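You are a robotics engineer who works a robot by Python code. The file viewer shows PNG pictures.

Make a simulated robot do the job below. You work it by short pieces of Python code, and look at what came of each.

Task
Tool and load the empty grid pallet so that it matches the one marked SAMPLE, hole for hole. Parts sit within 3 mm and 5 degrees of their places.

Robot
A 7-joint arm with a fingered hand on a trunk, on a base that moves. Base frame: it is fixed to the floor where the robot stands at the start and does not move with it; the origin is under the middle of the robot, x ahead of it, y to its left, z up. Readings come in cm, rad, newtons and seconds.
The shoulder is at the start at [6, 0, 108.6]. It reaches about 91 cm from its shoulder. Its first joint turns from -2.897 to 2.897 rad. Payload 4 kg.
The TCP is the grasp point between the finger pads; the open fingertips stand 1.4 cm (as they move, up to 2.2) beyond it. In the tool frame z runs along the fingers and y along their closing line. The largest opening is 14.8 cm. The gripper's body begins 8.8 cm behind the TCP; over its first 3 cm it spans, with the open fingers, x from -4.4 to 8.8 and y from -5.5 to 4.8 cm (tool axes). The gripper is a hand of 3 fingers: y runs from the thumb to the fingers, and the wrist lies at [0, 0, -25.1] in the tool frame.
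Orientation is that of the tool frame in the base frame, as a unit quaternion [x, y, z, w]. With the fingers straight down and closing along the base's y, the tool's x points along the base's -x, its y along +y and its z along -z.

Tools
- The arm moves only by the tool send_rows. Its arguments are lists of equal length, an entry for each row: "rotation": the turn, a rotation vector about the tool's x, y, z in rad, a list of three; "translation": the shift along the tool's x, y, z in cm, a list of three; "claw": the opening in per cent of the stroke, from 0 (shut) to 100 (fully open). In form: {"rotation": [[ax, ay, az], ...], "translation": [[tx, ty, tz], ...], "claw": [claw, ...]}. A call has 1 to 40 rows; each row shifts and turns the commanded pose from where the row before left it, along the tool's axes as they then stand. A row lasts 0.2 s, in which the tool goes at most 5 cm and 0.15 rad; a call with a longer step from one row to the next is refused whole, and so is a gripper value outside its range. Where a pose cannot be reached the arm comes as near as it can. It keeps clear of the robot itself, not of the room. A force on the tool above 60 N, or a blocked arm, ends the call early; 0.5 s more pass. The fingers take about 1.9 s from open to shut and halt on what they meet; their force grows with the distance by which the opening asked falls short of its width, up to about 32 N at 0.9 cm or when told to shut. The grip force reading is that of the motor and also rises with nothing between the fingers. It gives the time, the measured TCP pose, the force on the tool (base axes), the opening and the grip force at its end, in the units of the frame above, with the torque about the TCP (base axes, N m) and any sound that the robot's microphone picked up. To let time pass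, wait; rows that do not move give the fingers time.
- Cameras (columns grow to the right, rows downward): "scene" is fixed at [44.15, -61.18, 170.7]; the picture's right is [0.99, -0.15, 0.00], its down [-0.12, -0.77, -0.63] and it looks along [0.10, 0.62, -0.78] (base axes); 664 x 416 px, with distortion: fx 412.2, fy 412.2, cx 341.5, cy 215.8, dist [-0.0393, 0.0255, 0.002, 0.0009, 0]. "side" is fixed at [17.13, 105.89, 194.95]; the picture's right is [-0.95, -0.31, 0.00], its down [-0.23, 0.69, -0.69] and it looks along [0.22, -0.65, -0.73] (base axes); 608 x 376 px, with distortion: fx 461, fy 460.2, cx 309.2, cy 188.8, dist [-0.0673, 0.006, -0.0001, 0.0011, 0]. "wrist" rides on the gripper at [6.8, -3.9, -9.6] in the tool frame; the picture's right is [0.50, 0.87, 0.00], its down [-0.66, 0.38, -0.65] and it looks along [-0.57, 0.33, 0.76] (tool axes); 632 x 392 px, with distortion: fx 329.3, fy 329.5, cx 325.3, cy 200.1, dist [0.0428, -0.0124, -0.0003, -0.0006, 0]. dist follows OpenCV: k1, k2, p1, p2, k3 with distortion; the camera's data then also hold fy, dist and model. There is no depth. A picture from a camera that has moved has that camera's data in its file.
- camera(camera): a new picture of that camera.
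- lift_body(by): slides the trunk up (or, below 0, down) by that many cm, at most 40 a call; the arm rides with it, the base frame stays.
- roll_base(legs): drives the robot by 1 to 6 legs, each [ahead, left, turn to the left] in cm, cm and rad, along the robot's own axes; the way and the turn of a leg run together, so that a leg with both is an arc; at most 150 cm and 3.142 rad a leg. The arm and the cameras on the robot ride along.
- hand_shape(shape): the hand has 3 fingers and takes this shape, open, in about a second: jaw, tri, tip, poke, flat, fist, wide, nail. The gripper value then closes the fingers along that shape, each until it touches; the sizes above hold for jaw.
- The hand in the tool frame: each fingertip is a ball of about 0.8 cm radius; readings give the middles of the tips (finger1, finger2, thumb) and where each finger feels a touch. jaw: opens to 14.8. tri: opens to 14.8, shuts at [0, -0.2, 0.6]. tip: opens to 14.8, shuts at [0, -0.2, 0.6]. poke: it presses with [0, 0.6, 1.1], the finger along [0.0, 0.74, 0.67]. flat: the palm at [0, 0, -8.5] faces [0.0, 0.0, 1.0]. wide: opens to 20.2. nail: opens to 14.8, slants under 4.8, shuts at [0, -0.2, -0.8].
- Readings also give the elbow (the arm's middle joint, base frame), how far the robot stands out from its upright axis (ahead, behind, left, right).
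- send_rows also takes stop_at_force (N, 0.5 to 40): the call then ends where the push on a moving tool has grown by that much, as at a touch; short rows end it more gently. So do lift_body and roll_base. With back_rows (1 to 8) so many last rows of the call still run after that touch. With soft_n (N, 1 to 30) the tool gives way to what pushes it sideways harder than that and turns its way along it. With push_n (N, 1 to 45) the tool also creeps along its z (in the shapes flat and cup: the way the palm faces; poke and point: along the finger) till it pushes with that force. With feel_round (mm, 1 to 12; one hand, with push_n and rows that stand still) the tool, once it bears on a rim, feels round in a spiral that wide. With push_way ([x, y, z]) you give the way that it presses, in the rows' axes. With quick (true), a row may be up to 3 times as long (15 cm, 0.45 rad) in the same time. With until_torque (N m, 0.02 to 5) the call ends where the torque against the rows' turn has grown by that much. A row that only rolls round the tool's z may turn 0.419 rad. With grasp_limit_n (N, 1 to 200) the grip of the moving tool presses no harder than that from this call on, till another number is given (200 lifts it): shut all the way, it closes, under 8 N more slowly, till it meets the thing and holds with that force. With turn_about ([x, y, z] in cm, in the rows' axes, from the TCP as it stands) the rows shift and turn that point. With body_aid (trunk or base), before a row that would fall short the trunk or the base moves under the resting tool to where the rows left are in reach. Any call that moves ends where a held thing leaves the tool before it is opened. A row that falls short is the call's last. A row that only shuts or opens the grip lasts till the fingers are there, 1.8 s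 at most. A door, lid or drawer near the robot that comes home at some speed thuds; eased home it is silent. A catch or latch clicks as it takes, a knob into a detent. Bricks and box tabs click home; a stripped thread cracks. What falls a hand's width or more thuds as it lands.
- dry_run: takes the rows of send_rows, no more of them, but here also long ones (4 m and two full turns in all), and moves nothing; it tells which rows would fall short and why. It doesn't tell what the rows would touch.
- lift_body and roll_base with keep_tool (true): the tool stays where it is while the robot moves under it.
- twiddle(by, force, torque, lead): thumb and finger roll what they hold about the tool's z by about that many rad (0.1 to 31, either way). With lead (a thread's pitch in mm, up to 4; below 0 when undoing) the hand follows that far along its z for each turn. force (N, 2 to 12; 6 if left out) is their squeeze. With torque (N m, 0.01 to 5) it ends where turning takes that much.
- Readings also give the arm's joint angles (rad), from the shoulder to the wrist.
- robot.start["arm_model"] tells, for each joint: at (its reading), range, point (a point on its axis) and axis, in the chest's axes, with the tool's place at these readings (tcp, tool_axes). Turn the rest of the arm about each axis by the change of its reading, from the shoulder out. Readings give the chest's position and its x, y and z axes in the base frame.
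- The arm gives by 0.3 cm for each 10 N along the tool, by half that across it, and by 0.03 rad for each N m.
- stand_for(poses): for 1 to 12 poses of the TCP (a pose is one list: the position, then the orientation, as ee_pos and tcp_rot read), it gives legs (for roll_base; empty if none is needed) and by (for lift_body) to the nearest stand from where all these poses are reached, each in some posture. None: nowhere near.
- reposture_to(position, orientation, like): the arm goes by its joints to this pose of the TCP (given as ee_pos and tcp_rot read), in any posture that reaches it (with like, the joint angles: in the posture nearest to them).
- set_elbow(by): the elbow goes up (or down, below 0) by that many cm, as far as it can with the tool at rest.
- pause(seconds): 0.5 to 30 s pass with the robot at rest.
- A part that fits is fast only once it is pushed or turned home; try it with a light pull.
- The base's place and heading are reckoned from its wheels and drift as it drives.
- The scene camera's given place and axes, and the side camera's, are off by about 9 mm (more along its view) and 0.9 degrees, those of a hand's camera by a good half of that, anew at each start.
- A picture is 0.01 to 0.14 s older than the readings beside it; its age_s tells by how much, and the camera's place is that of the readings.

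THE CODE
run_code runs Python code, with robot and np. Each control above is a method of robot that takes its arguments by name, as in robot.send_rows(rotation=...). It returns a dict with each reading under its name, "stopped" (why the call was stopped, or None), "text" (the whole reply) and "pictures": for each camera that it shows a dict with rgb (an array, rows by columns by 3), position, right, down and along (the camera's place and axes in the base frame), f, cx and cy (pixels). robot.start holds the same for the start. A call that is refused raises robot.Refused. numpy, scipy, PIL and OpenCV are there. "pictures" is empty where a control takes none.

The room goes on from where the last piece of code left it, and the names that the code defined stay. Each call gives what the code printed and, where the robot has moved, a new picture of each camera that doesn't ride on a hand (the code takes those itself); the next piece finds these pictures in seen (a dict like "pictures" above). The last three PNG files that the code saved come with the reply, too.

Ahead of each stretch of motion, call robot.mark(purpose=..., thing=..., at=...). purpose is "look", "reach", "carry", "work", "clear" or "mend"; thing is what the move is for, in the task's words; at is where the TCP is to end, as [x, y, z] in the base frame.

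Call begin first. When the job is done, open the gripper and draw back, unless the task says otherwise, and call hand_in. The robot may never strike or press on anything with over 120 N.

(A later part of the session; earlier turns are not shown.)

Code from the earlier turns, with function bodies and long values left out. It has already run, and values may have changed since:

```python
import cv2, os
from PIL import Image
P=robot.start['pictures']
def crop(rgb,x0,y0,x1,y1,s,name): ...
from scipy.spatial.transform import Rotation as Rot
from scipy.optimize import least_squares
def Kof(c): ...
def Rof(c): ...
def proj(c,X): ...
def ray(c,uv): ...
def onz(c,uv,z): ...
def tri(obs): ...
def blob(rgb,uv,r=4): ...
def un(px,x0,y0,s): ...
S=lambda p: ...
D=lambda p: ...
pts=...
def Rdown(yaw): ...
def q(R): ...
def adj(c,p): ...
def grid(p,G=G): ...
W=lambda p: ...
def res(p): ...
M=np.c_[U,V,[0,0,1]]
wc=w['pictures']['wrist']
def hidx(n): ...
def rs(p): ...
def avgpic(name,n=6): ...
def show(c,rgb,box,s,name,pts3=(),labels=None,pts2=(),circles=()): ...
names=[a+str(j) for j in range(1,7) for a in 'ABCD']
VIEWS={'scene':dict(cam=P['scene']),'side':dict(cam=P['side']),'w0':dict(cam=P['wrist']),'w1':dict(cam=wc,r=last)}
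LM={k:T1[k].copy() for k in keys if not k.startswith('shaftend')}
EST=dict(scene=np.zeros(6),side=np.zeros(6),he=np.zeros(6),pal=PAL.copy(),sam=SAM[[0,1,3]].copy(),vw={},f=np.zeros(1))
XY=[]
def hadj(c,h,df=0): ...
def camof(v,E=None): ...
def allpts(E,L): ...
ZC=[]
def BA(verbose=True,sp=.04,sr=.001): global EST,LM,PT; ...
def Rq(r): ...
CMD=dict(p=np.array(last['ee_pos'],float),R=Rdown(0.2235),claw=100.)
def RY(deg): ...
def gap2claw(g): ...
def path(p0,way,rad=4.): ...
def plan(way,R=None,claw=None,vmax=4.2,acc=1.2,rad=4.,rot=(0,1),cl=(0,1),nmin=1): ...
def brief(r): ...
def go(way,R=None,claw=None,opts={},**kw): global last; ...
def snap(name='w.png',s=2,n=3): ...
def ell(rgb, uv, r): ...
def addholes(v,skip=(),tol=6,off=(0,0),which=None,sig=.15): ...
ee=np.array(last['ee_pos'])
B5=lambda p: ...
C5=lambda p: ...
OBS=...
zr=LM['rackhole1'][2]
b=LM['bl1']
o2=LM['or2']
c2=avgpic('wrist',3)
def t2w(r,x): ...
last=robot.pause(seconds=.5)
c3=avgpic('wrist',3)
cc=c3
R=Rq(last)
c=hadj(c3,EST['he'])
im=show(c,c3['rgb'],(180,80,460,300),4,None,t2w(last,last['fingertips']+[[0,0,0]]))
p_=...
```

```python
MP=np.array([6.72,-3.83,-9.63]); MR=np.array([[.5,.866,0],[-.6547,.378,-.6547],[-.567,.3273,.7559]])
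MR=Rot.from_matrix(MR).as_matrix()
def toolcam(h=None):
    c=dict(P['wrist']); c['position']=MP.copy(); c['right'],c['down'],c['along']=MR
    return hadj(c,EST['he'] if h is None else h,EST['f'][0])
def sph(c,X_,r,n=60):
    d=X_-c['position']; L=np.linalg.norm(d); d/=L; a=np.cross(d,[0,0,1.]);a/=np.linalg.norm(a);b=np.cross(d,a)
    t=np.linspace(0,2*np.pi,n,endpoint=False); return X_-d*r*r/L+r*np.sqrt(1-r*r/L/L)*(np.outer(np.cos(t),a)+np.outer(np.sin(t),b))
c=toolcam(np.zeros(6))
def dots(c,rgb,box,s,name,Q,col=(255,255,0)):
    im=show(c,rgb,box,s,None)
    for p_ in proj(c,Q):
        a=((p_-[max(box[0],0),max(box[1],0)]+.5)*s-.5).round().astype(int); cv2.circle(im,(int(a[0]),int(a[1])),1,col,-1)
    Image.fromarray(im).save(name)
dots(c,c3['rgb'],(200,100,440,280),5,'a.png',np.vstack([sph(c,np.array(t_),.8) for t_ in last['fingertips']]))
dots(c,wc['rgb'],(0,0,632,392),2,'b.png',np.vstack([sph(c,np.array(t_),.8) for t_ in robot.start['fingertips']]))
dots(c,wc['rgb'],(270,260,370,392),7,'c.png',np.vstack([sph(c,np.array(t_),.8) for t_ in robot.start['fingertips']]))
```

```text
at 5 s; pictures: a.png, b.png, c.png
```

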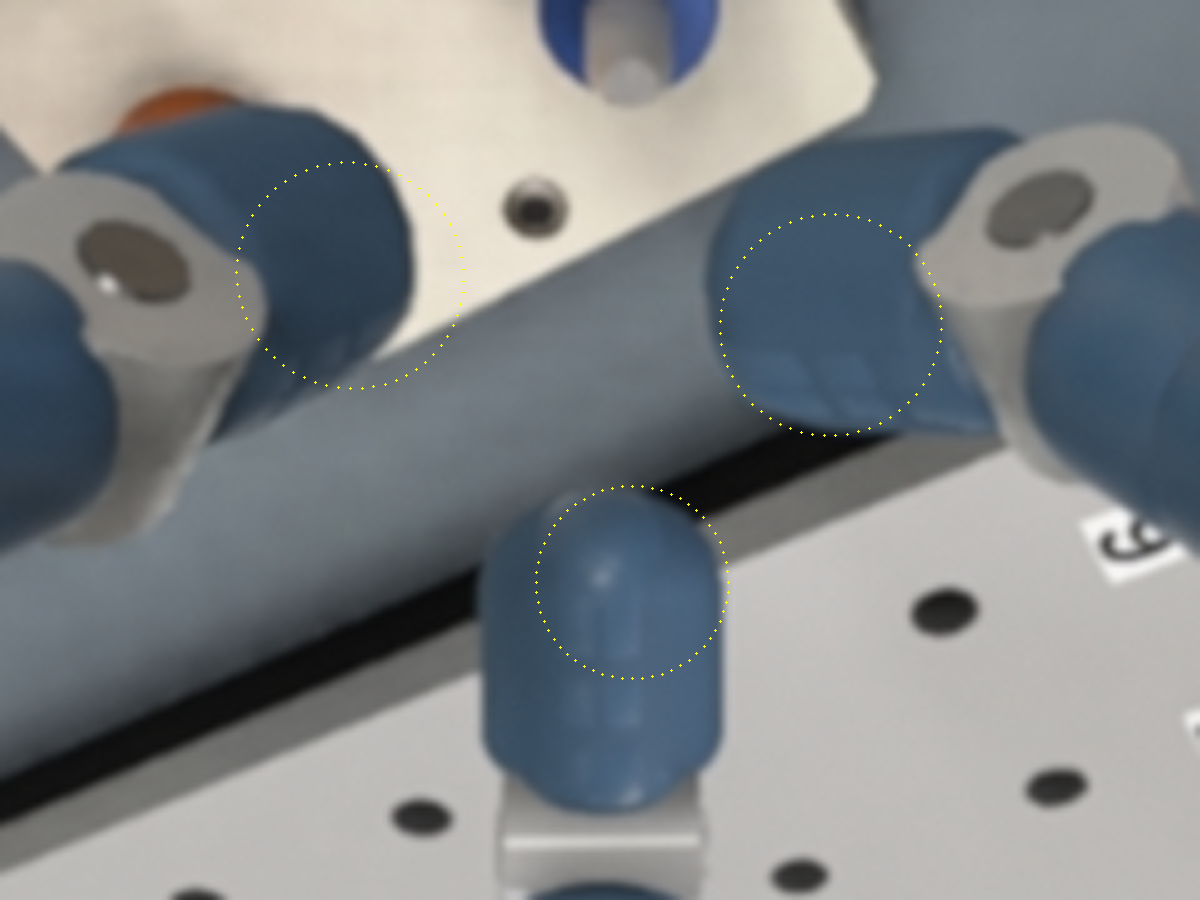

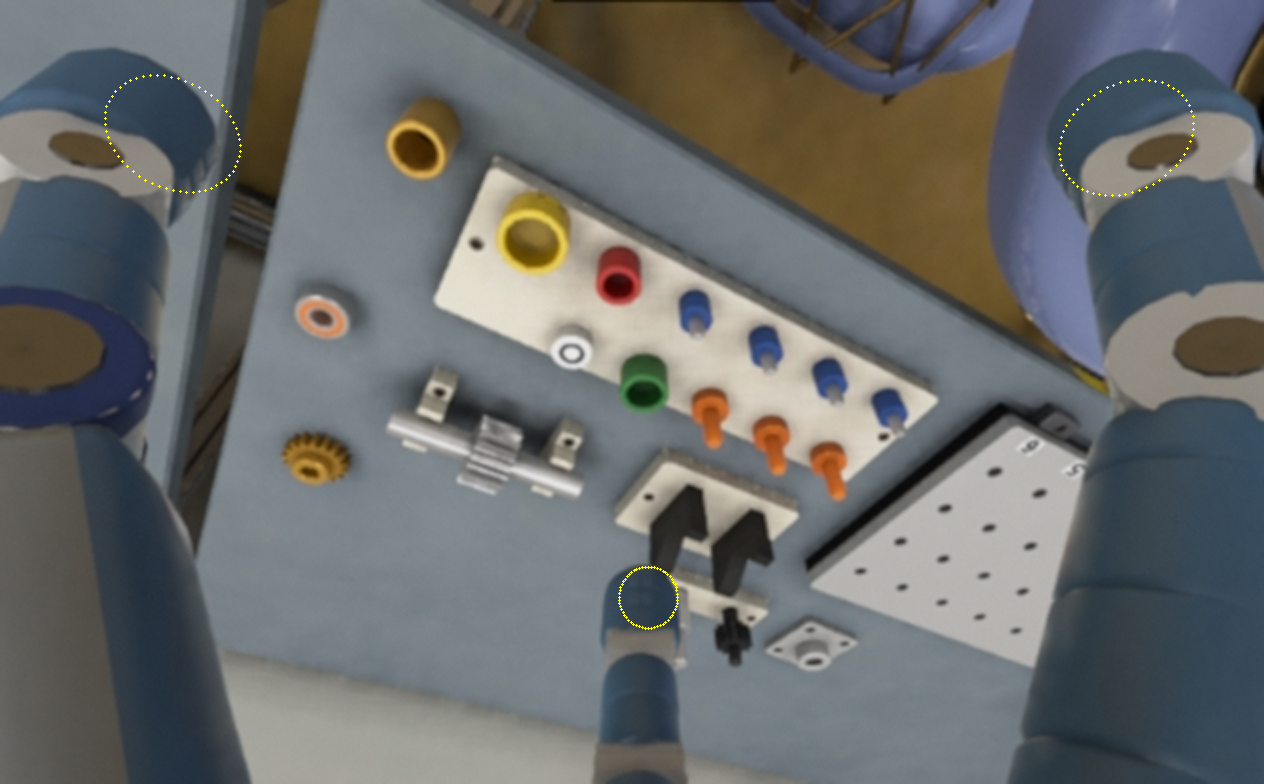

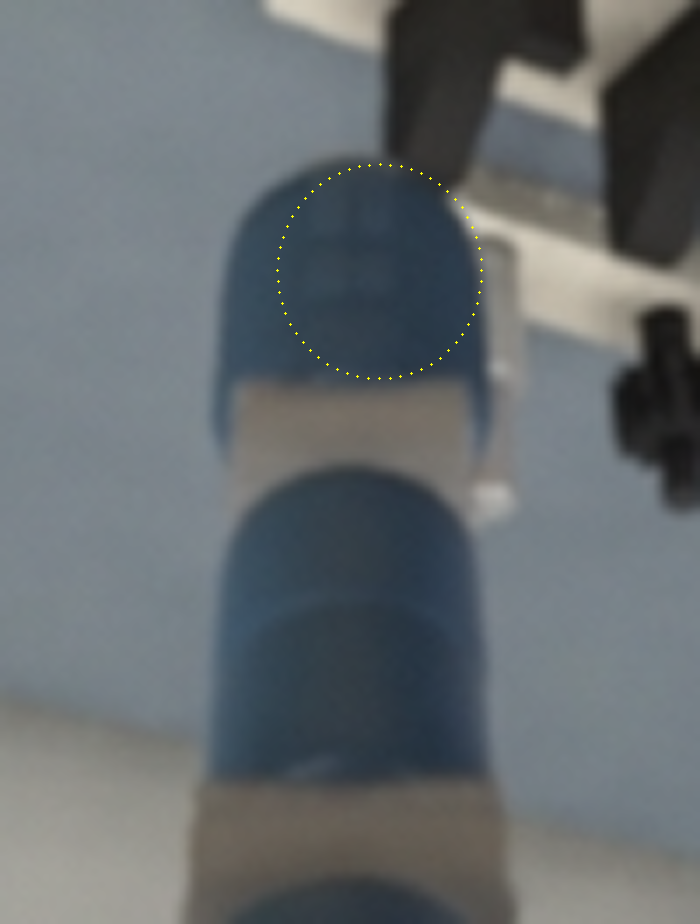

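```python
def toolpose(v):
    c=VIEWS[v]['cam']; R=Rot.from_matrix(Rof(c).T@MR).as_matrix(); return np.array(VIEWS[v]['r']['ee_pos'],float),R
VIEWS['w0']['r']=robot.start
RIGID=[True]; _cache={}
def basecam(v):
    k=(v,RIGID[0])
    if k not in _cache:
        c=dict(VIEWS[v]['cam']); p,R=toolpose(v); c['right'],c['down'],c['along']=MR@R.T
        if RIGID[0]: c['position']=p+R@MP
        _cache[k]=c
    return _cache[k]
def camof(v,E=None):
    E=E or EST
    if v in('scene','side'): return adj(VIEWS[v]['cam'],E[v])
    return adj(hadj(basecam(v),E['he'],E['f'][0]),E['vw'].get(v,np.zeros(6)))
c0=toolcam(np.zeros(6)); TOBS=[]
tp=np.array(last['fingertips']); to=np.array(robot.start['fingertips'])
TOBS=[(tp[1],proj(c0,tp[1])[0]+[-6.2,-1],np.array([1,3.])),(to[1],proj(c0,to[1])[0]+[-3.9,-1.3],np.array([.8,2.])),((tp[0]+tp[2])/2,proj(c0,(tp[0]+tp[2])/2)[0]+[-6.5,-6],np.array([1,3.]))]
def BA(verbose=True,sp=.04,sr=.0012,nshow=6):
    global EST,LM,PT,COST
    vs=[v for v in VIEWS if v not in('scene','side') and any(o[0]==v for o in OBS)]; lk=list(LM)
    byv={}
    for o in OBS: byv.setdefault(o[0],[]).append(o)
    arr={v:([o[1] for o in L],np.array([o[2] for o in L]),np.array([o[3] for o in L])[:,None]) for v,L in byv.items()}
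    def unpack(p):
        E=dict(scene=p[:6],side=p[6:12],he=p[12:18],pal=p[18:23],sam=p[23:26],f=p[26:27],vw={v:p[27+6*i:33+6*i] for i,v in enumerate(vs)})
        return E,{k:y for k,y in zip(lk,p[27+6*len(vs):].reshape(-1,3))}
    def res(p,det=False):
        E,L=unpack(p); d=allpts(E,L); r=[]; out={}
        for v,(ns,uv,sg) in arr.items():
            e=proj(camof(v,E),[d[n] for n in ns])-uv; out[v]=e; r.append((e/sg).ravel())
        if det: return out
        ct=hadj(c0,E['he'],E['f'][0])
        for x,uv,sg in TOBS: r.append((proj(ct,x)[0]-uv)/sg)
        for k,xy,sg in XY: r.append((d[k][:2]-xy)/sg)
        for k,z,sg in ZC: r.append([(d[k][2]-z)/sg])
        r+=[[(L['rackhole1'][2]-L['rackhole2'][2])/.03],p[0:3]/.7,p[3:6]/.009,p[6:9]/.7,p[9:12]/.009,p[12:15]/.33,p[15:18]/.005,E['f']/.002]
        for v in vs:
            r.append(E['vw'][v]/(np.array([.4,.4,.1,.002,.002,.006]) if v=='w0' else np.array([sp]*3+[sr]*3)))
        return np.concatenate(r)
    p0=np.concatenate([EST['scene'],EST['side'],EST['he'],EST['pal'],EST['sam'],EST['f']]+[EST['vw'].get(v,np.zeros(6)) for v in vs]+[LM[k] for k in lk])
    s=least_squares(res,p0,loss='soft_l1',f_scale=2,x_scale='jac',max_nfev=12)
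    EST,LM=unpack(s.x); PT=allpts(EST,LM); COST=s.cost
    if verbose:
        sd_=np.sqrt(np.diag(np.linalg.pinv(s.jac.T@s.jac)))
        print('cost',round(s.cost,1),'he',EST['he'][:3],EST['he'][3:]*1000,'sd',sd_[12:15],sd_[15:18]*1000,'f',EST['f']);print('pal',EST['pal'],sd_[18:23])
        o=res(s.x,True)
        for v in list(o)[-nshow:]: print(v,len(o[v]),'rms',np.sqrt((o[v]**2).mean()).round(2),'max',np.abs(o[v]).max().round(2),(EST['vw'][v]*[1,1,1,1e3,1e3,1e3]).round(2) if v in vs else '')
for rg in (False,True):
    RIGID[0]=rg; BA(); print([LM[k] for k in('bl1','bl2','rackhole1')])
c=camof('w2'); zr=LM['rackhole1'][2]
def fitcirc(c,uvs,z):
    Q=onz(c,uvs,z)[:,:2]; A=np.c_[2*Q,np.ones(len(Q))]; s=np.linalg.lstsq(A,(Q**2).sum(1),rcond=None)[0]
    return s[:2],np.sqrt(s[2]+s[:2]@s[:2])
print(fitcirc(c,B5([(975,356),(897,410),(1054,410),(925,372),(1025,372)]),zr))
for h in (1.6,1.8,2.,2.2): print(h,fitcirc(c,B5([(977,420),(887,505),(1067,505),(912,565),(1040,568)]),zr+h))
```

```text
cost 33.2 he [0.121 0.082 0.212] [ 3.647 -7.994 -5.403] sd [0.038 0.067 0.199] [1.149 1.924 2.245] f [-0.]
pal [46.021 32.252 84.711  0.224  4.796] [0.102 0.188 0.175 0.003 0.012]
scene 48 rms 0.21 max 1.2 
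side 52 rms 0.2 max 1.09 
w0 24 rms 0.29 max 1.6 [-0.02  0.02  0.02 -0.97 -0.9   1.33]
w1 32 rms 0.11 max 0.41 [-0.   -0.01 -0.01 -0.68 -0.34  0.1 ]
w2 22 rms 0.05 max 0.22 [ 0.    0.01  0.    0.82  1.66 -0.09]
[array([53.055, -1.754, 86.489]), array([54.194, -7.033, 86.826]), array([55.176,  1.007, 83.588])]
cost 35.2 he [0.11  0.039 0.16 ] [ 3.928 -8.692 -5.881] sd [0.039 0.068 0.2  ] [1.116 1.939 2.239] f [-0.]
pal [45.909 32.314 84.786  0.223  4.797] [0.107 0.191 0.175 0.003 0.012]
scene 48 rms 0.21 max 1.19 
side 52 rms 0.21 max 1.0 
w0 24 rms 0.29 max 1.59 [-0.06  0.06  0.03 -0.97 -0.89  1.47]
w1 32 rms 0.12 max 0.4 [-0.02  0.02  0.01  0.   -0.13  0.41]
w2 22 rms 0.05 max 0.21 [ 0.04 -0.02 -0.03  0.13  0.96 -0.44]
[array([52.942, -1.677, 86.522]), array([54.085, -6.971, 86.856]), array([55.063,  1.075, 83.64 ])]
(array([52.861, -1.953]), np.float64(0.9783328236930561))
1.6 (array([52.89 , -1.846]), np.float64(0.988964473997745))
1.8 (array([52.865, -1.932]), np.float64(0.9775569071594002))
2.0 (array([52.841, -2.019]), np.float64(0.96614934032162))
2.2 (array([52.817, -2.105]), np.float64(0.9547417734827575))
at 5 s; pictures: none, as the robot has not moved
```

```python
def d2claw(d): return gap2claw(3.6+(d-2.28)/1.1)
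b=np.array([52.87,-1.95,0]); R=RY(30)
tgt=b-R@np.array([0,-.35,0]); tgt[2]=88.3
go([tgt],R,d2claw(3.4),cl=(0,.5))
print(last['fingertips'])
v=snap(None); c=camof(v)
show(c,c['rgb'],(0,0,632,392),2,'a.png',[PT[k] for k in names+list(LM)],names+list(LM),circles=[([52.87,-1.95,83.64],1),([52.87,-1.95,85.44],1)]);
p_,R_=toolpose(v); print(R_.T@(VIEWS[v]['cam']['position']-p_), Rot.from_matrix(R_@R.T).as_rotvec()*1000)
```

```text
t 6.2 stop None ee [52.65 -1.57 88.46] ee-cmd [0.018 0.124 0.16 ] rot err [-4.  5. -3.] F [0.3, 0.2, -0.4] gap 4.47 grip 0.1
   > joints allow a turn about the tool's z of: [6.283, -2.094]
[[2.73, 1.55, 0.61], [-2.73, 1.52, 0.59], [0.02, -3.05, 0.62]]
Traceback (most recent call last):
  File "code17", line 8, in <module>
    show(c,c['rgb'],(0,0,632,392),2,'a.png',[PT[k] for k in names+list(LM)],names+list(LM),circles=[([52.87,-1.95,83.64],1),([52.87,-1.95,85.44],1)]);
    ~~~~^^^^^^^^^^^^^^^^^^^^^^^^^^^^^^^^^^^^^^^^^^^^^^^^^^^^^^^^^^^^^^^^^^^^^^^^^^^^^^^^^^^^^^^^^^^^^^^^^^^^^^^^^^^^^^^^^^^^^^^^^^^^^^^^^^^^^^^^^^^^^
  File "code8", line 22, in show
    a=f(p).round().astype(int); cv2.drawMarker(im,(int(a[0]),int(a[1])),(255,0,255),cv2.MARKER_CROSS,9,1)
                                ~~~~~~~~~~~~~~^^^^^^^^^^^^^^^^^^^^^^^^^^^^^^^^^^^^^^^^^^^^^^^^^^^^^^^^^^^
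cv2.error: OpenCV(4.12.0) :-1: error: (-5:Bad argument) in function 'drawMarker'
> Overload resolution failed:
>  - Can't parse 'position'. Sequence item with index 0 has a wrong type
>  - Can't parse 'position'. Sequence item with index 0 has a wrong type
at 6 s; pictures: scene, side
```

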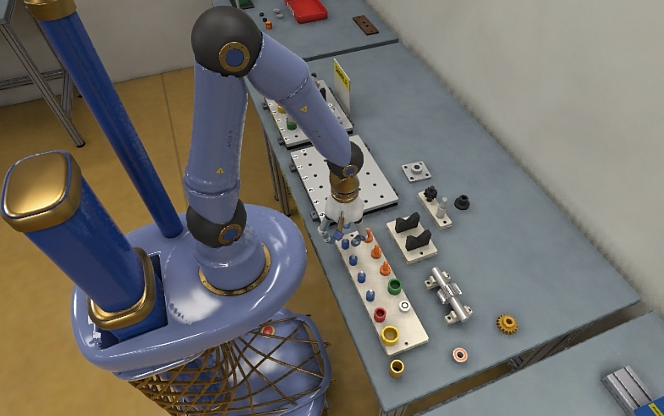

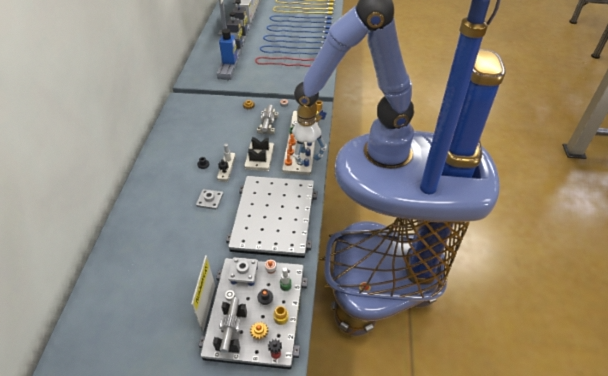

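```python
def show(c,rgb,box,s,name,pts3=(),labels=None,pts2=(),circles=(),Q=None):
    x0,y0,x1,y1=[int(b) for b in box]; x0=max(x0,0);y0=max(y0,0);x1=min(x1,rgb.shape[1]);y1=min(y1,rgb.shape[0])
    im=cv2.resize(rgb[y0:y1,x0:x1],None,fx=s,fy=s,interpolation=cv2.INTER_CUBIC).copy()
    def f(X_):
        X_=np.array(X_,float); Y=(X_-c['position'])@Rof(c).T
        if Y[2]<1 or np.hypot(Y[0],Y[1])/Y[2]>1.3: return None
        a=((proj(c,X_)[0]-[x0,y0]+.5)*s-.5).round(); return (int(a[0]),int(a[1]))
    for i,p in enumerate(pts3):
        a=f(p)
        if a is None: continue
        cv2.drawMarker(im,a,(255,0,255),cv2.MARKER_CROSS,9,1)
        if labels: cv2.putText(im,labels[i],(a[0]+5,a[1]-4),0,.45,(0,255,255),1)
    t=np.linspace(0,2*np.pi,40,endpoint=False); L=[np.array(cen)+rad*np.c_[np.cos(t),np.sin(t),0*t] for cen,rad in circles]+([] if Q is None else [Q])
    for Q_ in L:
        for p in Q_:
            a=f(p)
            if a: cv2.circle(im,a,1,(255,0,255),-1)
    if name: Image.fromarray(im).save(name)
    return im
show(c,c['rgb'],(0,0,632,392),2,'a.png',[PT[k] for k in names+list(LM)],names+list(LM),circles=[([52.87,-1.95,83.64],1),([52.87,-1.95,85.44],1)]);
p_,R_=toolpose(v); print(R_.T@(VIEWS[v]['cam']['position']-p_), Rot.from_matrix(R_@R.T).as_rotvec()*1000)
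show(toolcam(),c['rgb'],(170,60,480,280),4,'b.png',Q=np.vstack([sph(toolcam(),np.array(t_),.8) for t_ in last['fingertips']]));
print(last['text'])
```

```text
[ 6.698 -3.912 -9.605] [-5.313  6.954 -1.389]
time: 6.2
ee_pos: [52.65, -1.57, 88.46]
tcp_rot: [-0.364, 0.931, -0.001, -0.003]
ft_force: [0.3, 0.2, -0.4]
torque: [0.03, 0.03, 0.01]
finger_gap: 4.47
finger_force: 0.1
shape: jaw
fingertips: [[2.73, 1.55, 0.61], [-2.73, 1.52, 0.59], [0.02, -3.05, 0.62]]
joint angles: [-0.314, 0.188, -0.291, 2.513, 0.115, 0.457, -2.168]
elbow: [35.39, -4.46, 140.97]
joints allow a turn about the tool's z of: [6.283, -2.094]
trunk travel left (down, up): [-52.1, 6.9]
robot x, y, heading: [20.89, -9.83, 0.223]
stands out: [37.7, 31.7, 32.8, 32.3]
chest position: [20.9, -9.82, 108.63]
chest axes: [[0.9751, 0.2218, -0.0001], [-0.2218, 0.9751, -0.0001], [0.0001, 0.0002, 1.0]]
at 6 s; pictures: a.png, b.png
```

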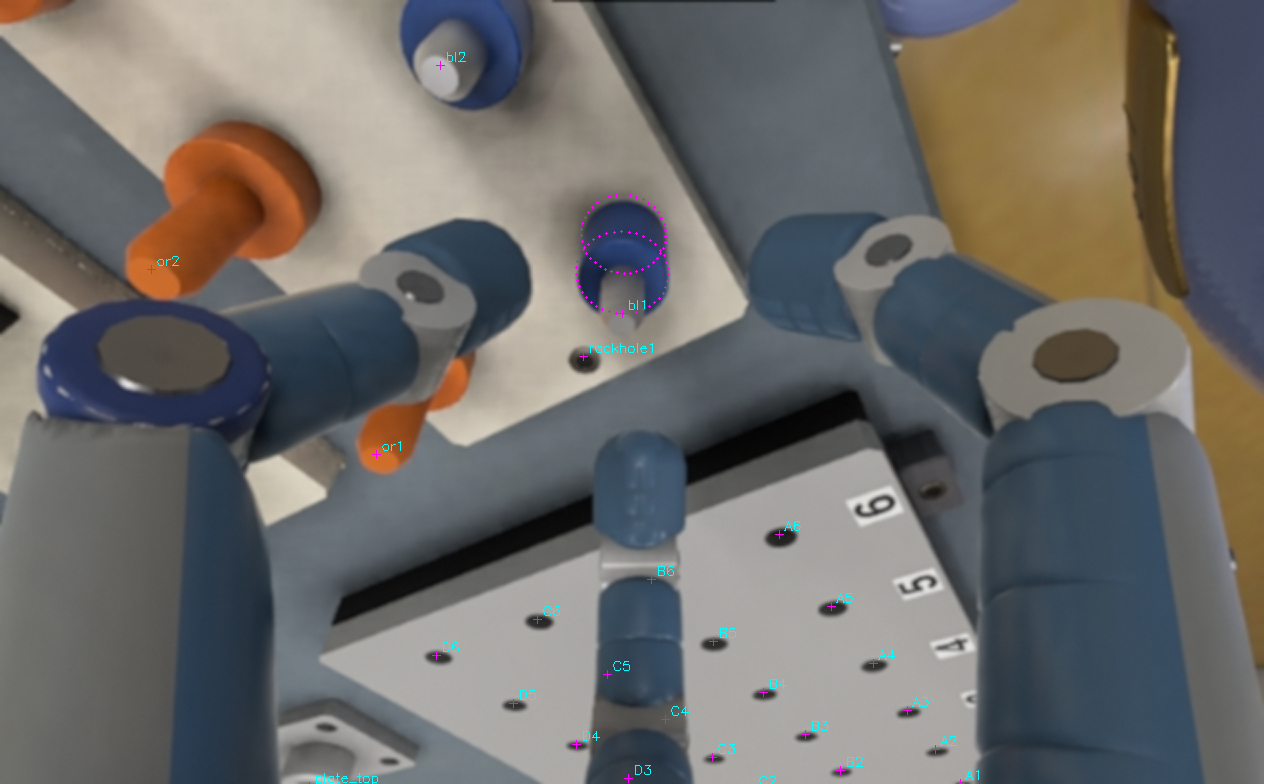

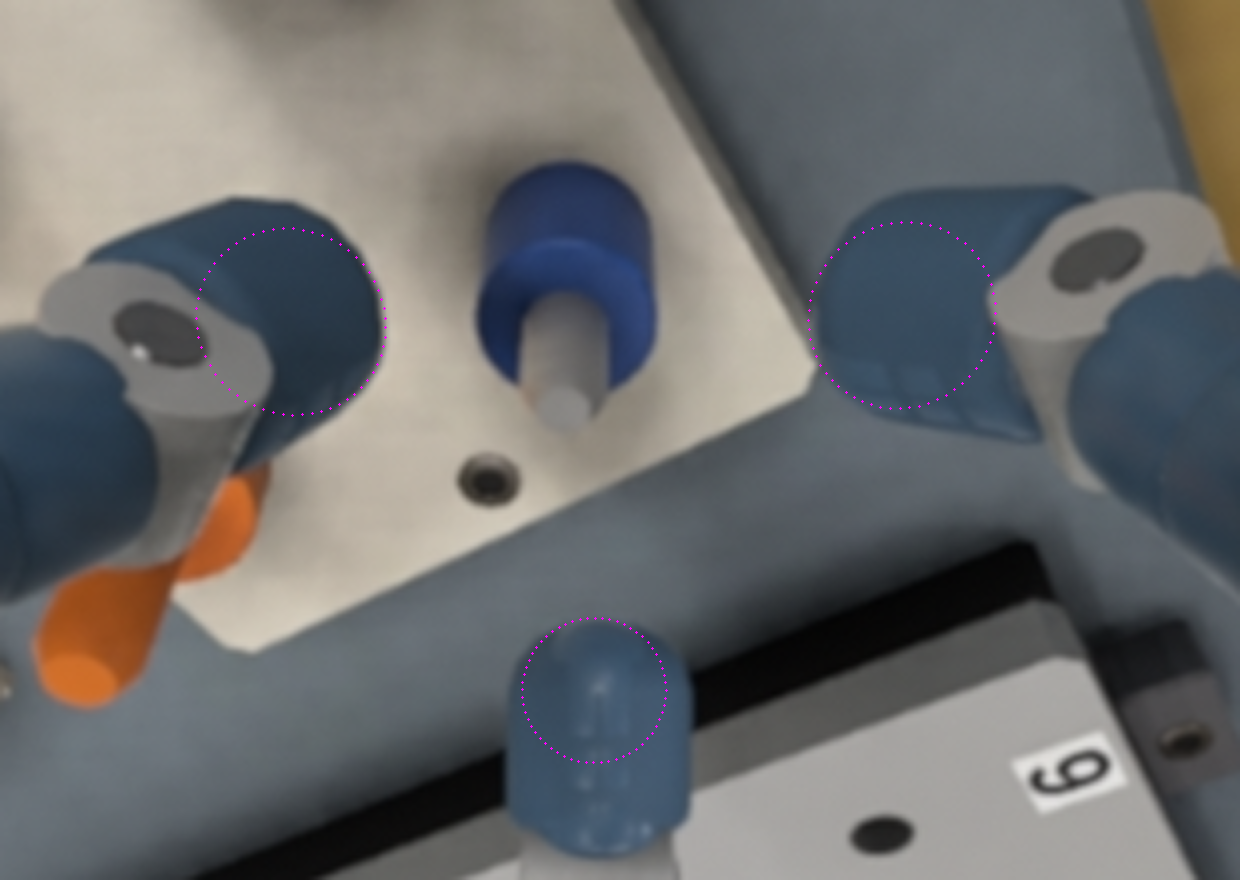

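```python
addholes('w3',tol=8)
B4=lambda p:un(p,170,60,4)
OBS+=[('w3','bl1',B4((565,408)),.3),('w3','rackhole1',B4((489,480)),.3),('w3','or1',B4((79,680)),.3),('w3','bl2',W((438,76)),.4),('w3','or2',W((152,272)),.5)]
ct=toolcam(); tp=np.array(last['fingertips'])
TOBS+=[(tp[1],proj(ct,tp[1])[0]+[1.,0],np.array([1,2.])),((tp[0]+tp[2])/2,proj(ct,(tp[0]+tp[2])/2)[0]+[0,-2],np.array([1,3.]))]
def basecam(v):
    k=(v,RIGID[0])
    if k not in _cache:
        c=dict(VIEWS[v]['cam']); p,R=toolpose(v); c['right'],c['down'],c['along']=MR@R.T
        c['position']=RIGID[0]*(p+R@MP)+(1-RIGID[0])*c['position']
        _cache[k]=c
    return _cache[k]
for rg in (0.,1.,.5):
    RIGID[0]=rg; BA(nshow=3); print([LM[k] for k in('bl1','bl2','rackhole1')])
    c=camof('w3'); zr=LM['rackhole1'][2]
    print(fitcirc(c,B4([(568,161),(487,225),(651,225),(510,183),(628,183)]),zr),fitcirc(c,B4([(567,238),(476,318),(657,318),(505,376),(628,376)]),zr+1.8))
```

```text
w3 [('A2', [0.8, 1.1], np.float64(0.91)), ('A3', [0.7, 1.2], np.float64(0.91)), ('B3', [0.6, 1.1], np.float64(0.9)), ('C3', [0.7, 0.9], np.float64(0.93)), ('A4', [0.7, 1.3], np.float64(0.95)), ('B4', [0.7, 1.0], np.float64(0.93)), ('A5', [0.7, 1.3], np.float64(0.97)), ('B5', [0.6, 1.3], np.float64(0.95)), ('D5', [0.7, 0.9], np.float64(0.94)), ('A6', [0.6, 1.5], np.float64(0.97)), ('C6', [0.8, 1.2], np.float64(0.97)), ('D6', [0.9, 1.1], np.float64(0.95))]
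cost 69.4 he [0.12  0.041 0.155] [ 3.905 -8.593 -5.552] sd [0.031 0.05  0.181] [0.983 1.734 2.023] f [-0.]
pal [45.915 32.308 84.781  0.224  4.798] [0.09  0.171 0.154 0.003 0.012]
w1 32 rms 0.22 max 1.17 [-0.01  0.03  0.01 -0.06 -0.19  0.39]
w2 22 rms 0.29 max 1.27 [-0.02  0.11  0.03  1.42  1.64  1.04]
w3 17 rms 0.29 max 1.19 [-0.02 -0.06 -0.02 -0.38 -0.51 -0.1 ]
[array([52.993, -1.737, 86.75 ]), array([54.157, -7.004, 87.054]), array([55.102,  1.059, 83.65 ])]
(array([52.916, -1.965]), np.float64(0.9839696168795756)) (array([52.936, -1.939]), np.float64(0.9792617463956269))
cost 55.8 he [0.109 0.033 0.155] [ 4.097 -8.443 -5.547] sd [0.031 0.05  0.182] [0.944 1.727 2.024] f [-0.]
pal [45.911 32.327 84.792  0.224  4.797] [0.092 0.168 0.155 0.003 0.012]
w1 32 rms 0.26 max 1.37 [-0.01  0.04  0.03  0.09 -0.17  0.52]
w2 22 rms 0.13 max 0.54 [ 0.06 -0.   -0.01 -0.03  1.39  0.01]
w3 17 rms 0.31 max 1.51 [-0.02 -0.08 -0.04 -0.32 -1.2  -1.33]
[array([52.902, -1.862, 86.997]), array([54.08 , -6.987, 87.067]), array([55.076,  1.094, 83.635])]
(array([52.88 , -1.935]), np.float64(0.9852851117816144)) (array([52.899, -1.909]), np.float64(0.9808967025894345))
cost 53.8 he [0.119 0.052 0.08 ] [ 4.225 -7.938 -5.009] sd [0.031 0.05  0.181] [0.946 1.716 2.013] f [-0.]
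pal [45.905 32.308 84.825  0.224  4.801] [0.089 0.169 0.156 0.002 0.012]
w1 32 rms 0.26 max 1.48 [-0.    0.02  0.02 -0.01 -0.26  0.6 ]
w2 22 rms 0.12 max 0.51 [0.03 0.04 0.02 0.36 2.15 0.47]
w3 17 rms 0.3 max 1.51 [-0.02 -0.08 -0.05 -0.19 -0.63 -0.92]
[array([52.906, -1.949, 87.1  ]), array([54.095, -7.045, 87.122]), array([55.093,  1.048, 83.669])]
(array([52.897, -1.985]), np.float64(0.9861545953186841)) (array([52.917, -1.958]), np.float64(0.9819520381978355))
at 6 s; pictures: none, as the robot has not moved
```

```python
def still(claw,n=1,**opts):
    global last
    last=robot.send_rows(rotation=[[0,0,0]]*n,translation=[[0,0,0]]*n,claw=[claw]*n,**opts); CMD['claw']=claw; brief(last); return last
def circ(r):
    t=np.array(r['fingertips']); A=np.c_[2*t[:,:2],np.ones(3)]; s=np.linalg.solve(A,(t[:,:2]**2).sum(1))
    return np.r_[s[:2],t[:,2].mean()],np.sqrt(s[2]+s[:2]@s[:2])-.8
go([[52.89,-1.99,86.8],[52.89,-1.99,85.25]],opts=dict(stop_at_force=6),rad=1,acc=.6)
if last['stopped'] is None:
    still(0,grasp_limit_n=20); print(last['text']); print(circ(last),t2w(last,circ(last)[0]))
    v=snap(None); show(camof(v),camof(v)['rgb'],(170,60,480,280),4,'a.png')
```

```text
t 8.0 stop None ee [52.86 -1.94 85.39] ee-cmd [-0.03  0.05  0.14] rot err [-3.  3. -4.] F [-0.3, 0.6, 0.1] gap 4.47 grip 0.1
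   > joints allow a turn about the tool's z of: [6.283, -2.094]
t 9.9 stop None ee [52.87 -1.95 85.39] ee-cmd [-0.02  0.04  0.14] rot err [-3.  3. -4.] F [0.6, 0.3, -0.2] gap 1.49 grip 19.9
   > mean force: [0.22, 0.01, 0.03]
   > touch: [[0.91, 0.76, 0.54], [-0.78, 0.58, 0.56], [0.03, -0.84, 0.48]]
   > joints allow a turn about the tool's z of: [6.283, -2.094]
time: 9.9
ee_pos: [52.87, -1.95, 85.39]
tcp_rot: [-0.364, 0.932, -0.001, -0.002]
ft_force: [0.6, 0.3, -0.2]
mean force: [0.22, 0.01, 0.03]
torque: [0.01, -0.04, 0.01]
finger_gap: 1.49
finger_force: 19.9
shape: jaw
fingertips: [[1.34, 0.82, 0.45], [-1.28, 0.74, 0.47], [0.02, -1.28, 0.52]]
touch: [[0.91, 0.76, 0.54], [-0.78, 0.58, 0.56], [0.03, -0.84, 0.48]]
joint angles: [-0.241, 0.3, -0.234, 2.519, 0.197, 0.342, -2.262]
elbow: [38.86, -3.21, 139.59]
joints allow a turn about the tool's z of: [6.283, -2.094]
trunk travel left (down, up): [-52.1, 6.9]
robot x, y, heading: [20.89, -9.83, 0.223]
stands out: [38.0, 31.7, 32.8, 32.3]
chest position: [20.9, -9.83, 108.63]
chest axes: [[0.9751, 0.2217, -0.0001], [-0.2217, 0.9751, 0.0], [0.0001, 0.0001, 1.0]]
(array([0.049, 0.167, 0.48 ]), np.float64(0.6470874115690675)) [52.72  -1.862 84.91 ]
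at 10 s; pictures: scene, side, a.png
```

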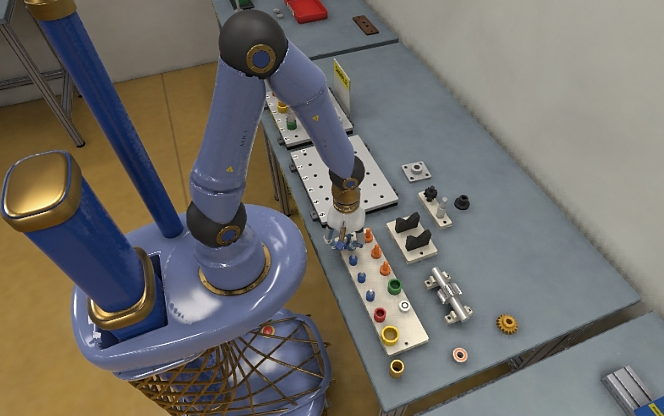

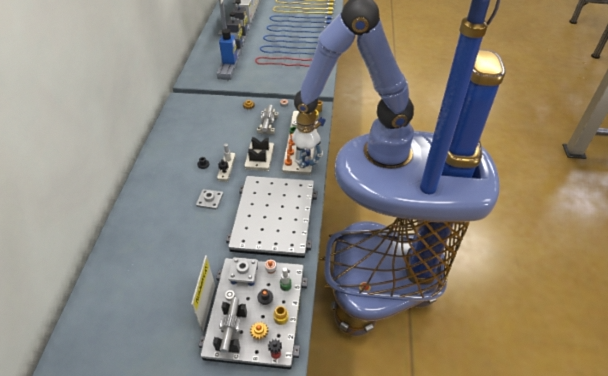

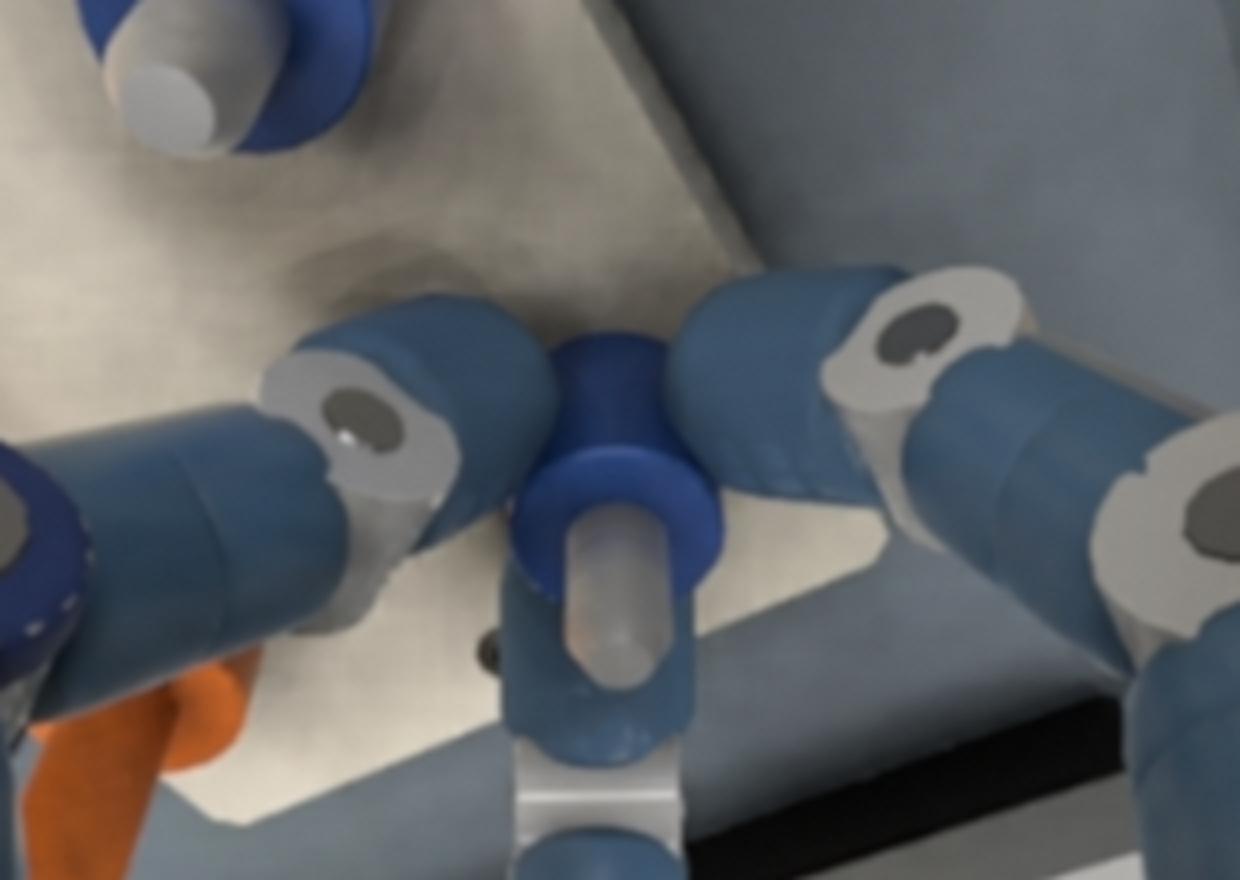

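```python
from scipy.ndimage import map_coordinates, gaussian_filter
def edges(c,rgb,Q,Nn,w=4,sig=.8):
    # Q 3D points, Nn 3D outward offsets; returns edge pixels, normals and strengths
    im=np.stack([gaussian_filter(rgb[...,k].astype(float),sig) for k in range(3)],-1)
    p=proj(c,Q); n=Nn; t=np.arange(-w,w+.01,.25); out=[];st=[]
    for a,b in zip(p,n):
        xy=a+np.outer(t,b); val=np.stack([map_coordinates(im[...,k],[xy[:,1],xy[:,0]],order=1,mode='nearest') for k in range(3)],-1)
        g=np.linalg.norm(val[4:]-val[:-4],axis=1); i=np.argmax(g)
        if 0<i<len(g)-1:
            lo=max(i-3,0);hi=min(i+4,len(g)); ww=np.clip(g[lo:hi]-.75*g[i],0,None); ti=(ww*t[2:-2][lo:hi]).sum()/ww.sum(); out.append(a+ti*b); st.append(g[i])
        else: out.append(a); st.append(0)
    return np.array(out),np.array(st)
def ring(c,cen,r,arcs,step=6):
    # angle 0 = side of the circle facing the camera
    d=c['position']-cen; a0=np.arctan2(d[1],d[0]); t=np.concatenate([np.radians(np.arange(a,b+.1,step)) for a,b in arcs])+a0
    return np.c_[np.cos(t),np.sin(t),0*t]
def fitrings(c,rgb,cen,rings,free='xy',w=4,it=3,draw=None,s=5,minst=4,box=None):
    # rings: (dz, r, arcs) relative to cen; free: letters of x y z r(scale) t(tilt)
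    cen=np.array(cen,float); E_=[ring(c,cen,r,a) for dz,r,a in rings]
    def model(p,eps=0):
        L=[]
        for (dz,r,a),e in zip(rings,E_):
            if eps: e=e@Rot.from_euler('z',eps).as_matrix().T
            L.append(cen+p[:3]+(e*(r+p[3])+[0,0,dz])@Rot.from_rotvec([p[4],p[5],0]).as_matrix().T)
        return np.vstack(L)
    mask=np.array(['x' in free,'y' in free,'z' in free,'r' in free,'t' in free,'t' in free]); p=np.zeros(6)
    for k in range(it):
        Q=model(p); tg=proj(c,model(p,.01))-proj(c,Q); n=np.c_[tg[:,1],-tg[:,0]]; n/=np.linalg.norm(n,axis=1)[:,None]
        e,st=edges(c,rgb,Q,n,w if k==0 else max(w/2,2)); ok=st>minst
        def f(x):
            q_=p.copy(); q_[mask]=x; return ((proj(c,model(q_))-e)*n).sum(1)[ok]
        so=least_squares(f,p[mask],loss='cauchy',f_scale=.4); p[mask]=so.x
    if draw is not None:
        uv=proj(c,model(p)); lo=uv.min(0)-25; hi=uv.max(0)+25
        im=show(c,rgb,box or (*lo,*hi),s,draw or None,Q=model(p)); IMS.append(im)
    return cen+p[:3],p[3],p[4:],round(float(np.median(np.abs(so.fun))),2),int(ok.sum())
IMS=[]
def sheet(name='a.png',cols=2):
    global IMS
    h=max(i.shape[0] for i in IMS);w_=max(i.shape[1] for i in IMS); n=len(IMS); cols=min(cols,n); S_=np.zeros((h*((n+cols-1)//cols),w_*cols,3),np.uint8)
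    for k,i in enumerate(IMS): S_[k//cols*h:k//cols*h+i.shape[0],k%cols*w_:k%cols*w_+i.shape[1]]=i
    Image.fromarray(S_).save(name); IMS=[]
ct=toolcam(); rgb=VIEWS['w4']['cam']['rgb']
print(fitrings(ct,rgb,[.08,.15,-.08],[(0,1,[(-130,130)]),(1.8,1,[(-25,25)])],'xyz',draw=''))
print(fitrings(ct,rgb,[.08,.15,-.08],[(0,1,[(-130,130)])],'xyr',draw=''))
for v_ in ('w2','w3','w4'):
    c=camof(v_); print(v_,fitrings(c,c['rgb'],[52.88,-1.95,85.45],[(0,1,[(-130,130)]),(-1.8,1,[(-25,25)] if v_=='w4' else [(-80,80)])],'xyr',draw=''))
sheet(cols=3)
```

```text
(array([ 0.223,  0.074, -0.442]), np.float64(0.0), array([0., 0.]), 0.43, 27)
(array([-0.033,  0.222, -0.08 ]), np.float64(0.03951367501018946), array([0., 0.]), 0.43, 27)
w2 (array([52.919, -1.967, 85.45 ]), np.float64(-0.004693036264160748), array([0., 0.]), 0.1, 68)
w3 (array([52.919, -1.953, 85.45 ]), np.float64(-0.0020686419471154117), array([0., 0.]), 0.21, 70)
w4 (array([52.865, -1.834, 85.45 ]), np.float64(-0.03710920561491773), array([0., 0.]), 0.27, 31)
at 10 s; pictures: a.png
```

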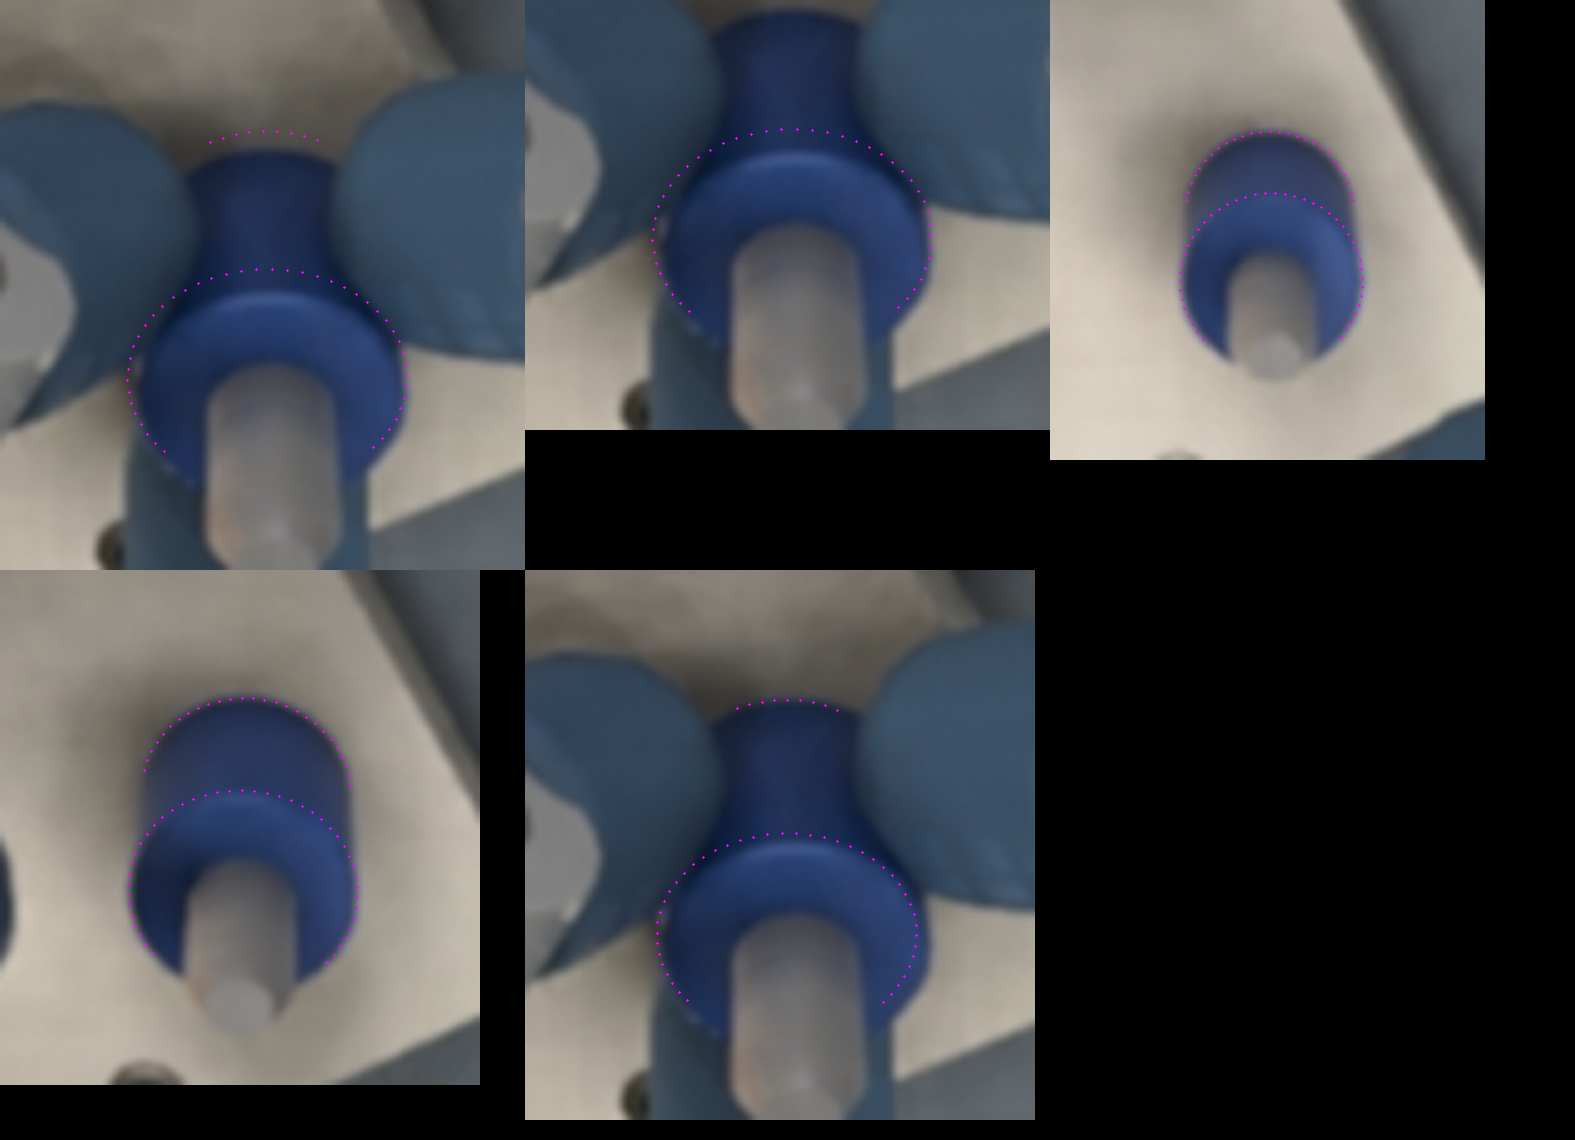

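```python
print(fitrings(ct,rgb,[.08,.15,-.3],[(0,1,[(-130,130)]),(1.8,1,[(-25,25)])],'xyz',w=6,draw=''))
f1=fitrings(ct,rgb,[.08,.15,-.3],[(0,1,[(-130,130)])],'xy',w=6,draw='');print(f1)
LM['b1t']=np.array([52.91,-1.96,85.45])
OBS.append(('w4','b1t',proj(ct,f1[0])[0],.3))
for v_ in ('w2','w3'):
    c=camof(v_); f=fitrings(c,c['rgb'],[52.91,-1.96,85.45],[(0,1,[(-130,130)])],'xy',draw=''); OBS.append((v_,'b1t',proj(c,f[0])[0],.25))
sheet(cols=2)
OBS=[o for o in OBS if not(o[1] in('bl1','bl2','bl3','bl4') and o[0] in('w1',))]+[('w1',k,C5(uv),1.2) for k,uv in {'bl4':(845,90),'bl3':(1025,176),'bl2':(1194,259)}.items()]
addholes('w4',tol=8)
XY=[('b1t',t2w(last,[.08,.15,0])[:2],.07)]
BA(nshow=4,sp=.06); print(LM['b1t'],LM['rackhole1'],LM['bl1'],LM['bl2'])
ct=toolcam(); print(fitrings(ct,rgb,[.08,.15,-.3],[(0,1,[(-130,130)]),(1.8,1,[(-25,25)])],'xy',w=6))
```

```text
(array([-0.058,  0.276, -0.225]), np.float64(0.0), array([0., 0.]), 0.22, 53)
(array([-0.014,  0.247, -0.3  ]), np.float64(0.0), array([0., 0.]), 0.2, 44)
w4 [('A4', [0.5, 0.3], np.float64(0.95)), ('A5', [0.7, 0.3], np.float64(0.97)), ('B5', [0.7, 0.1], np.float64(0.94)), ('A6', [1.1, 0.3], np.float64(0.99)), ('C6', [0.9, -0.0], np.float64(0.96)), ('D6', [0.8, -0.1], np.float64(0.95))]
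cost 61.3 he [0.119 0.067 0.123] [ 4.173 -8.254 -4.537] sd [0.03  0.049 0.146] [0.896 1.68  1.961] f [-0.]
pal [45.889 32.371 84.805  0.224  4.8  ] [0.096 0.138 0.129 0.002 0.012]
w1 31 rms 0.18 max 0.91 [-0.03  0.05  0.03  0.14  0.01  0.31]
w2 23 rms 0.13 max 0.44 [-0.02  0.08  0.01  0.41  2.06 -0.44]
w3 18 rms 0.24 max 1.11 [-0.04 -0.03 -0.05 -0.44 -0.36 -1.33]
w4 7 rms 0.21 max 0.68 [ 0.08 -0.05  0.01  0.31 -0.3   2.71]
[52.812 -2.081 85.891] [55.065  1.112 83.677] [52.841 -1.996 87.315] [54.016 -6.993 87.313]
(array([-0.028,  0.257, -0.3  ]), np.float64(0.0), array([0., 0.]), 0.34, 53)
at 10 s; pictures: a.png
```

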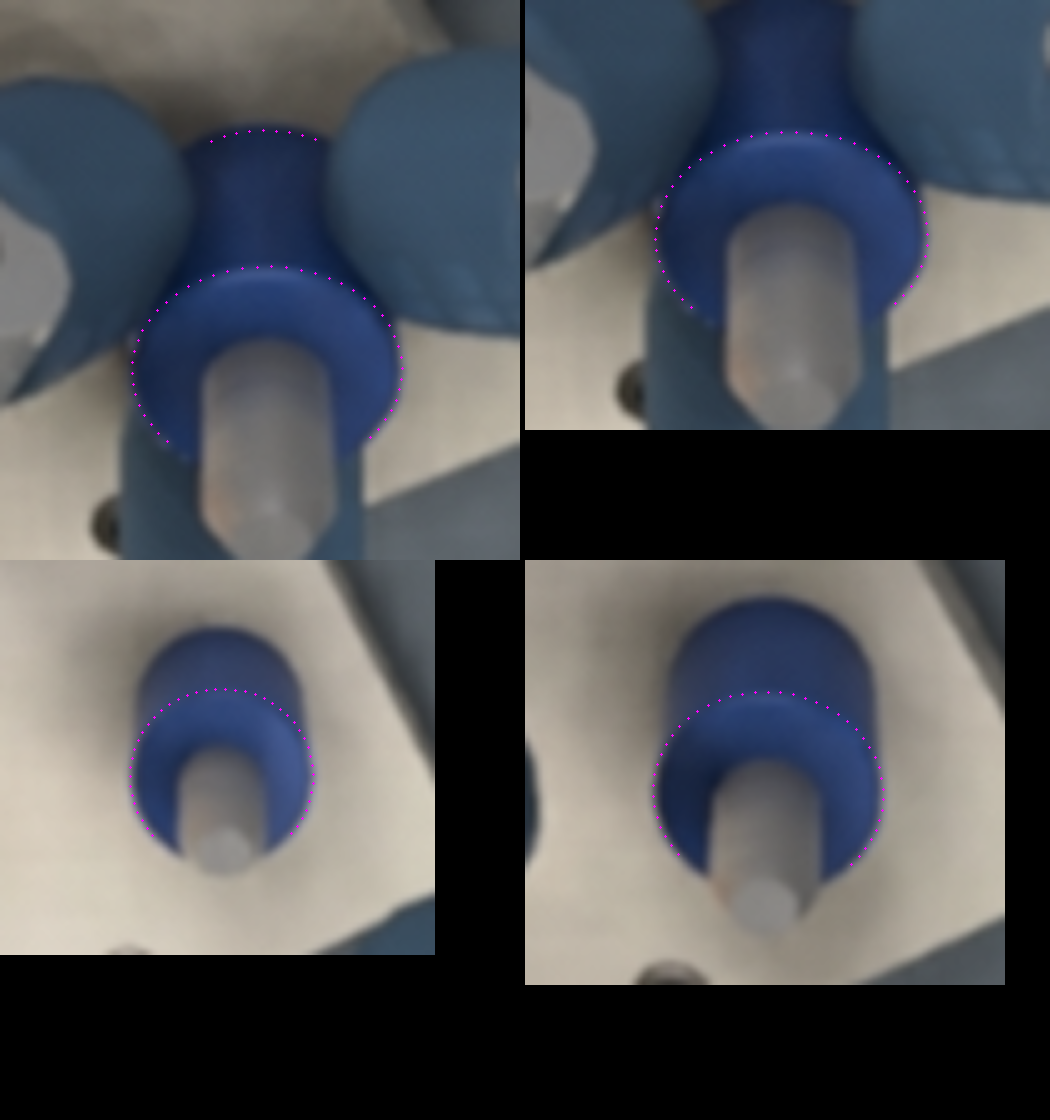

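```python
OBS=[o for o in OBS if not(o[1]=='b1t' and o[0]=='w4')]; XY=[]
BA(False,sp=.06)
inh=np.array([.04,.19,0]); R=CMD['R']
h=PT['D6']-R@inh; p0=CMD['p']
robot.mark(purpose='carry',thing='blue post to hole D6',at=[h[0],h[1],86.3])
go([p0+[0,0,6.],[h[0],h[1],91.3],[h[0],h[1],89.]],rad=[3,2.5],acc=.9)
print(last['fingertips'],last.get('touch'),circ(last))
v=snap(None); c=camof(v)
show(c,c['rgb'],(0,0,632,392),2,'a.png',[PT[k] for k in names],names);
show(c,c['rgb'],(240,80,400,250),6,'b.png');
```

```text
t 12.4 stop None ee [65.39 12.   88.85] ee-cmd [-0.036 -0.019 -0.15 ] rot err [ 0.  0. -3.] F [-0.1, 0.2, 0.2] gap 1.49 grip 19.9
   > touch: [[0.91, 0.58, 0.48], [-0.9, 0.44, 0.51], [-0.08, -0.77, 0.51]]
   > joints allow a turn about the tool's z of: [5.76, -2.094]
[[1.34, 0.82, 0.45], [-1.28, 0.74, 0.47], [0.02, -1.28, 0.52]] [[0.91, 0.58, 0.48], [-0.9, 0.44, 0.51], [-0.08, -0.77, 0.51]] (array([0.049, 0.167, 0.48 ]), np.float64(0.6470874115690675))
at 12 s; pictures: scene, side, a.png, b.png
```

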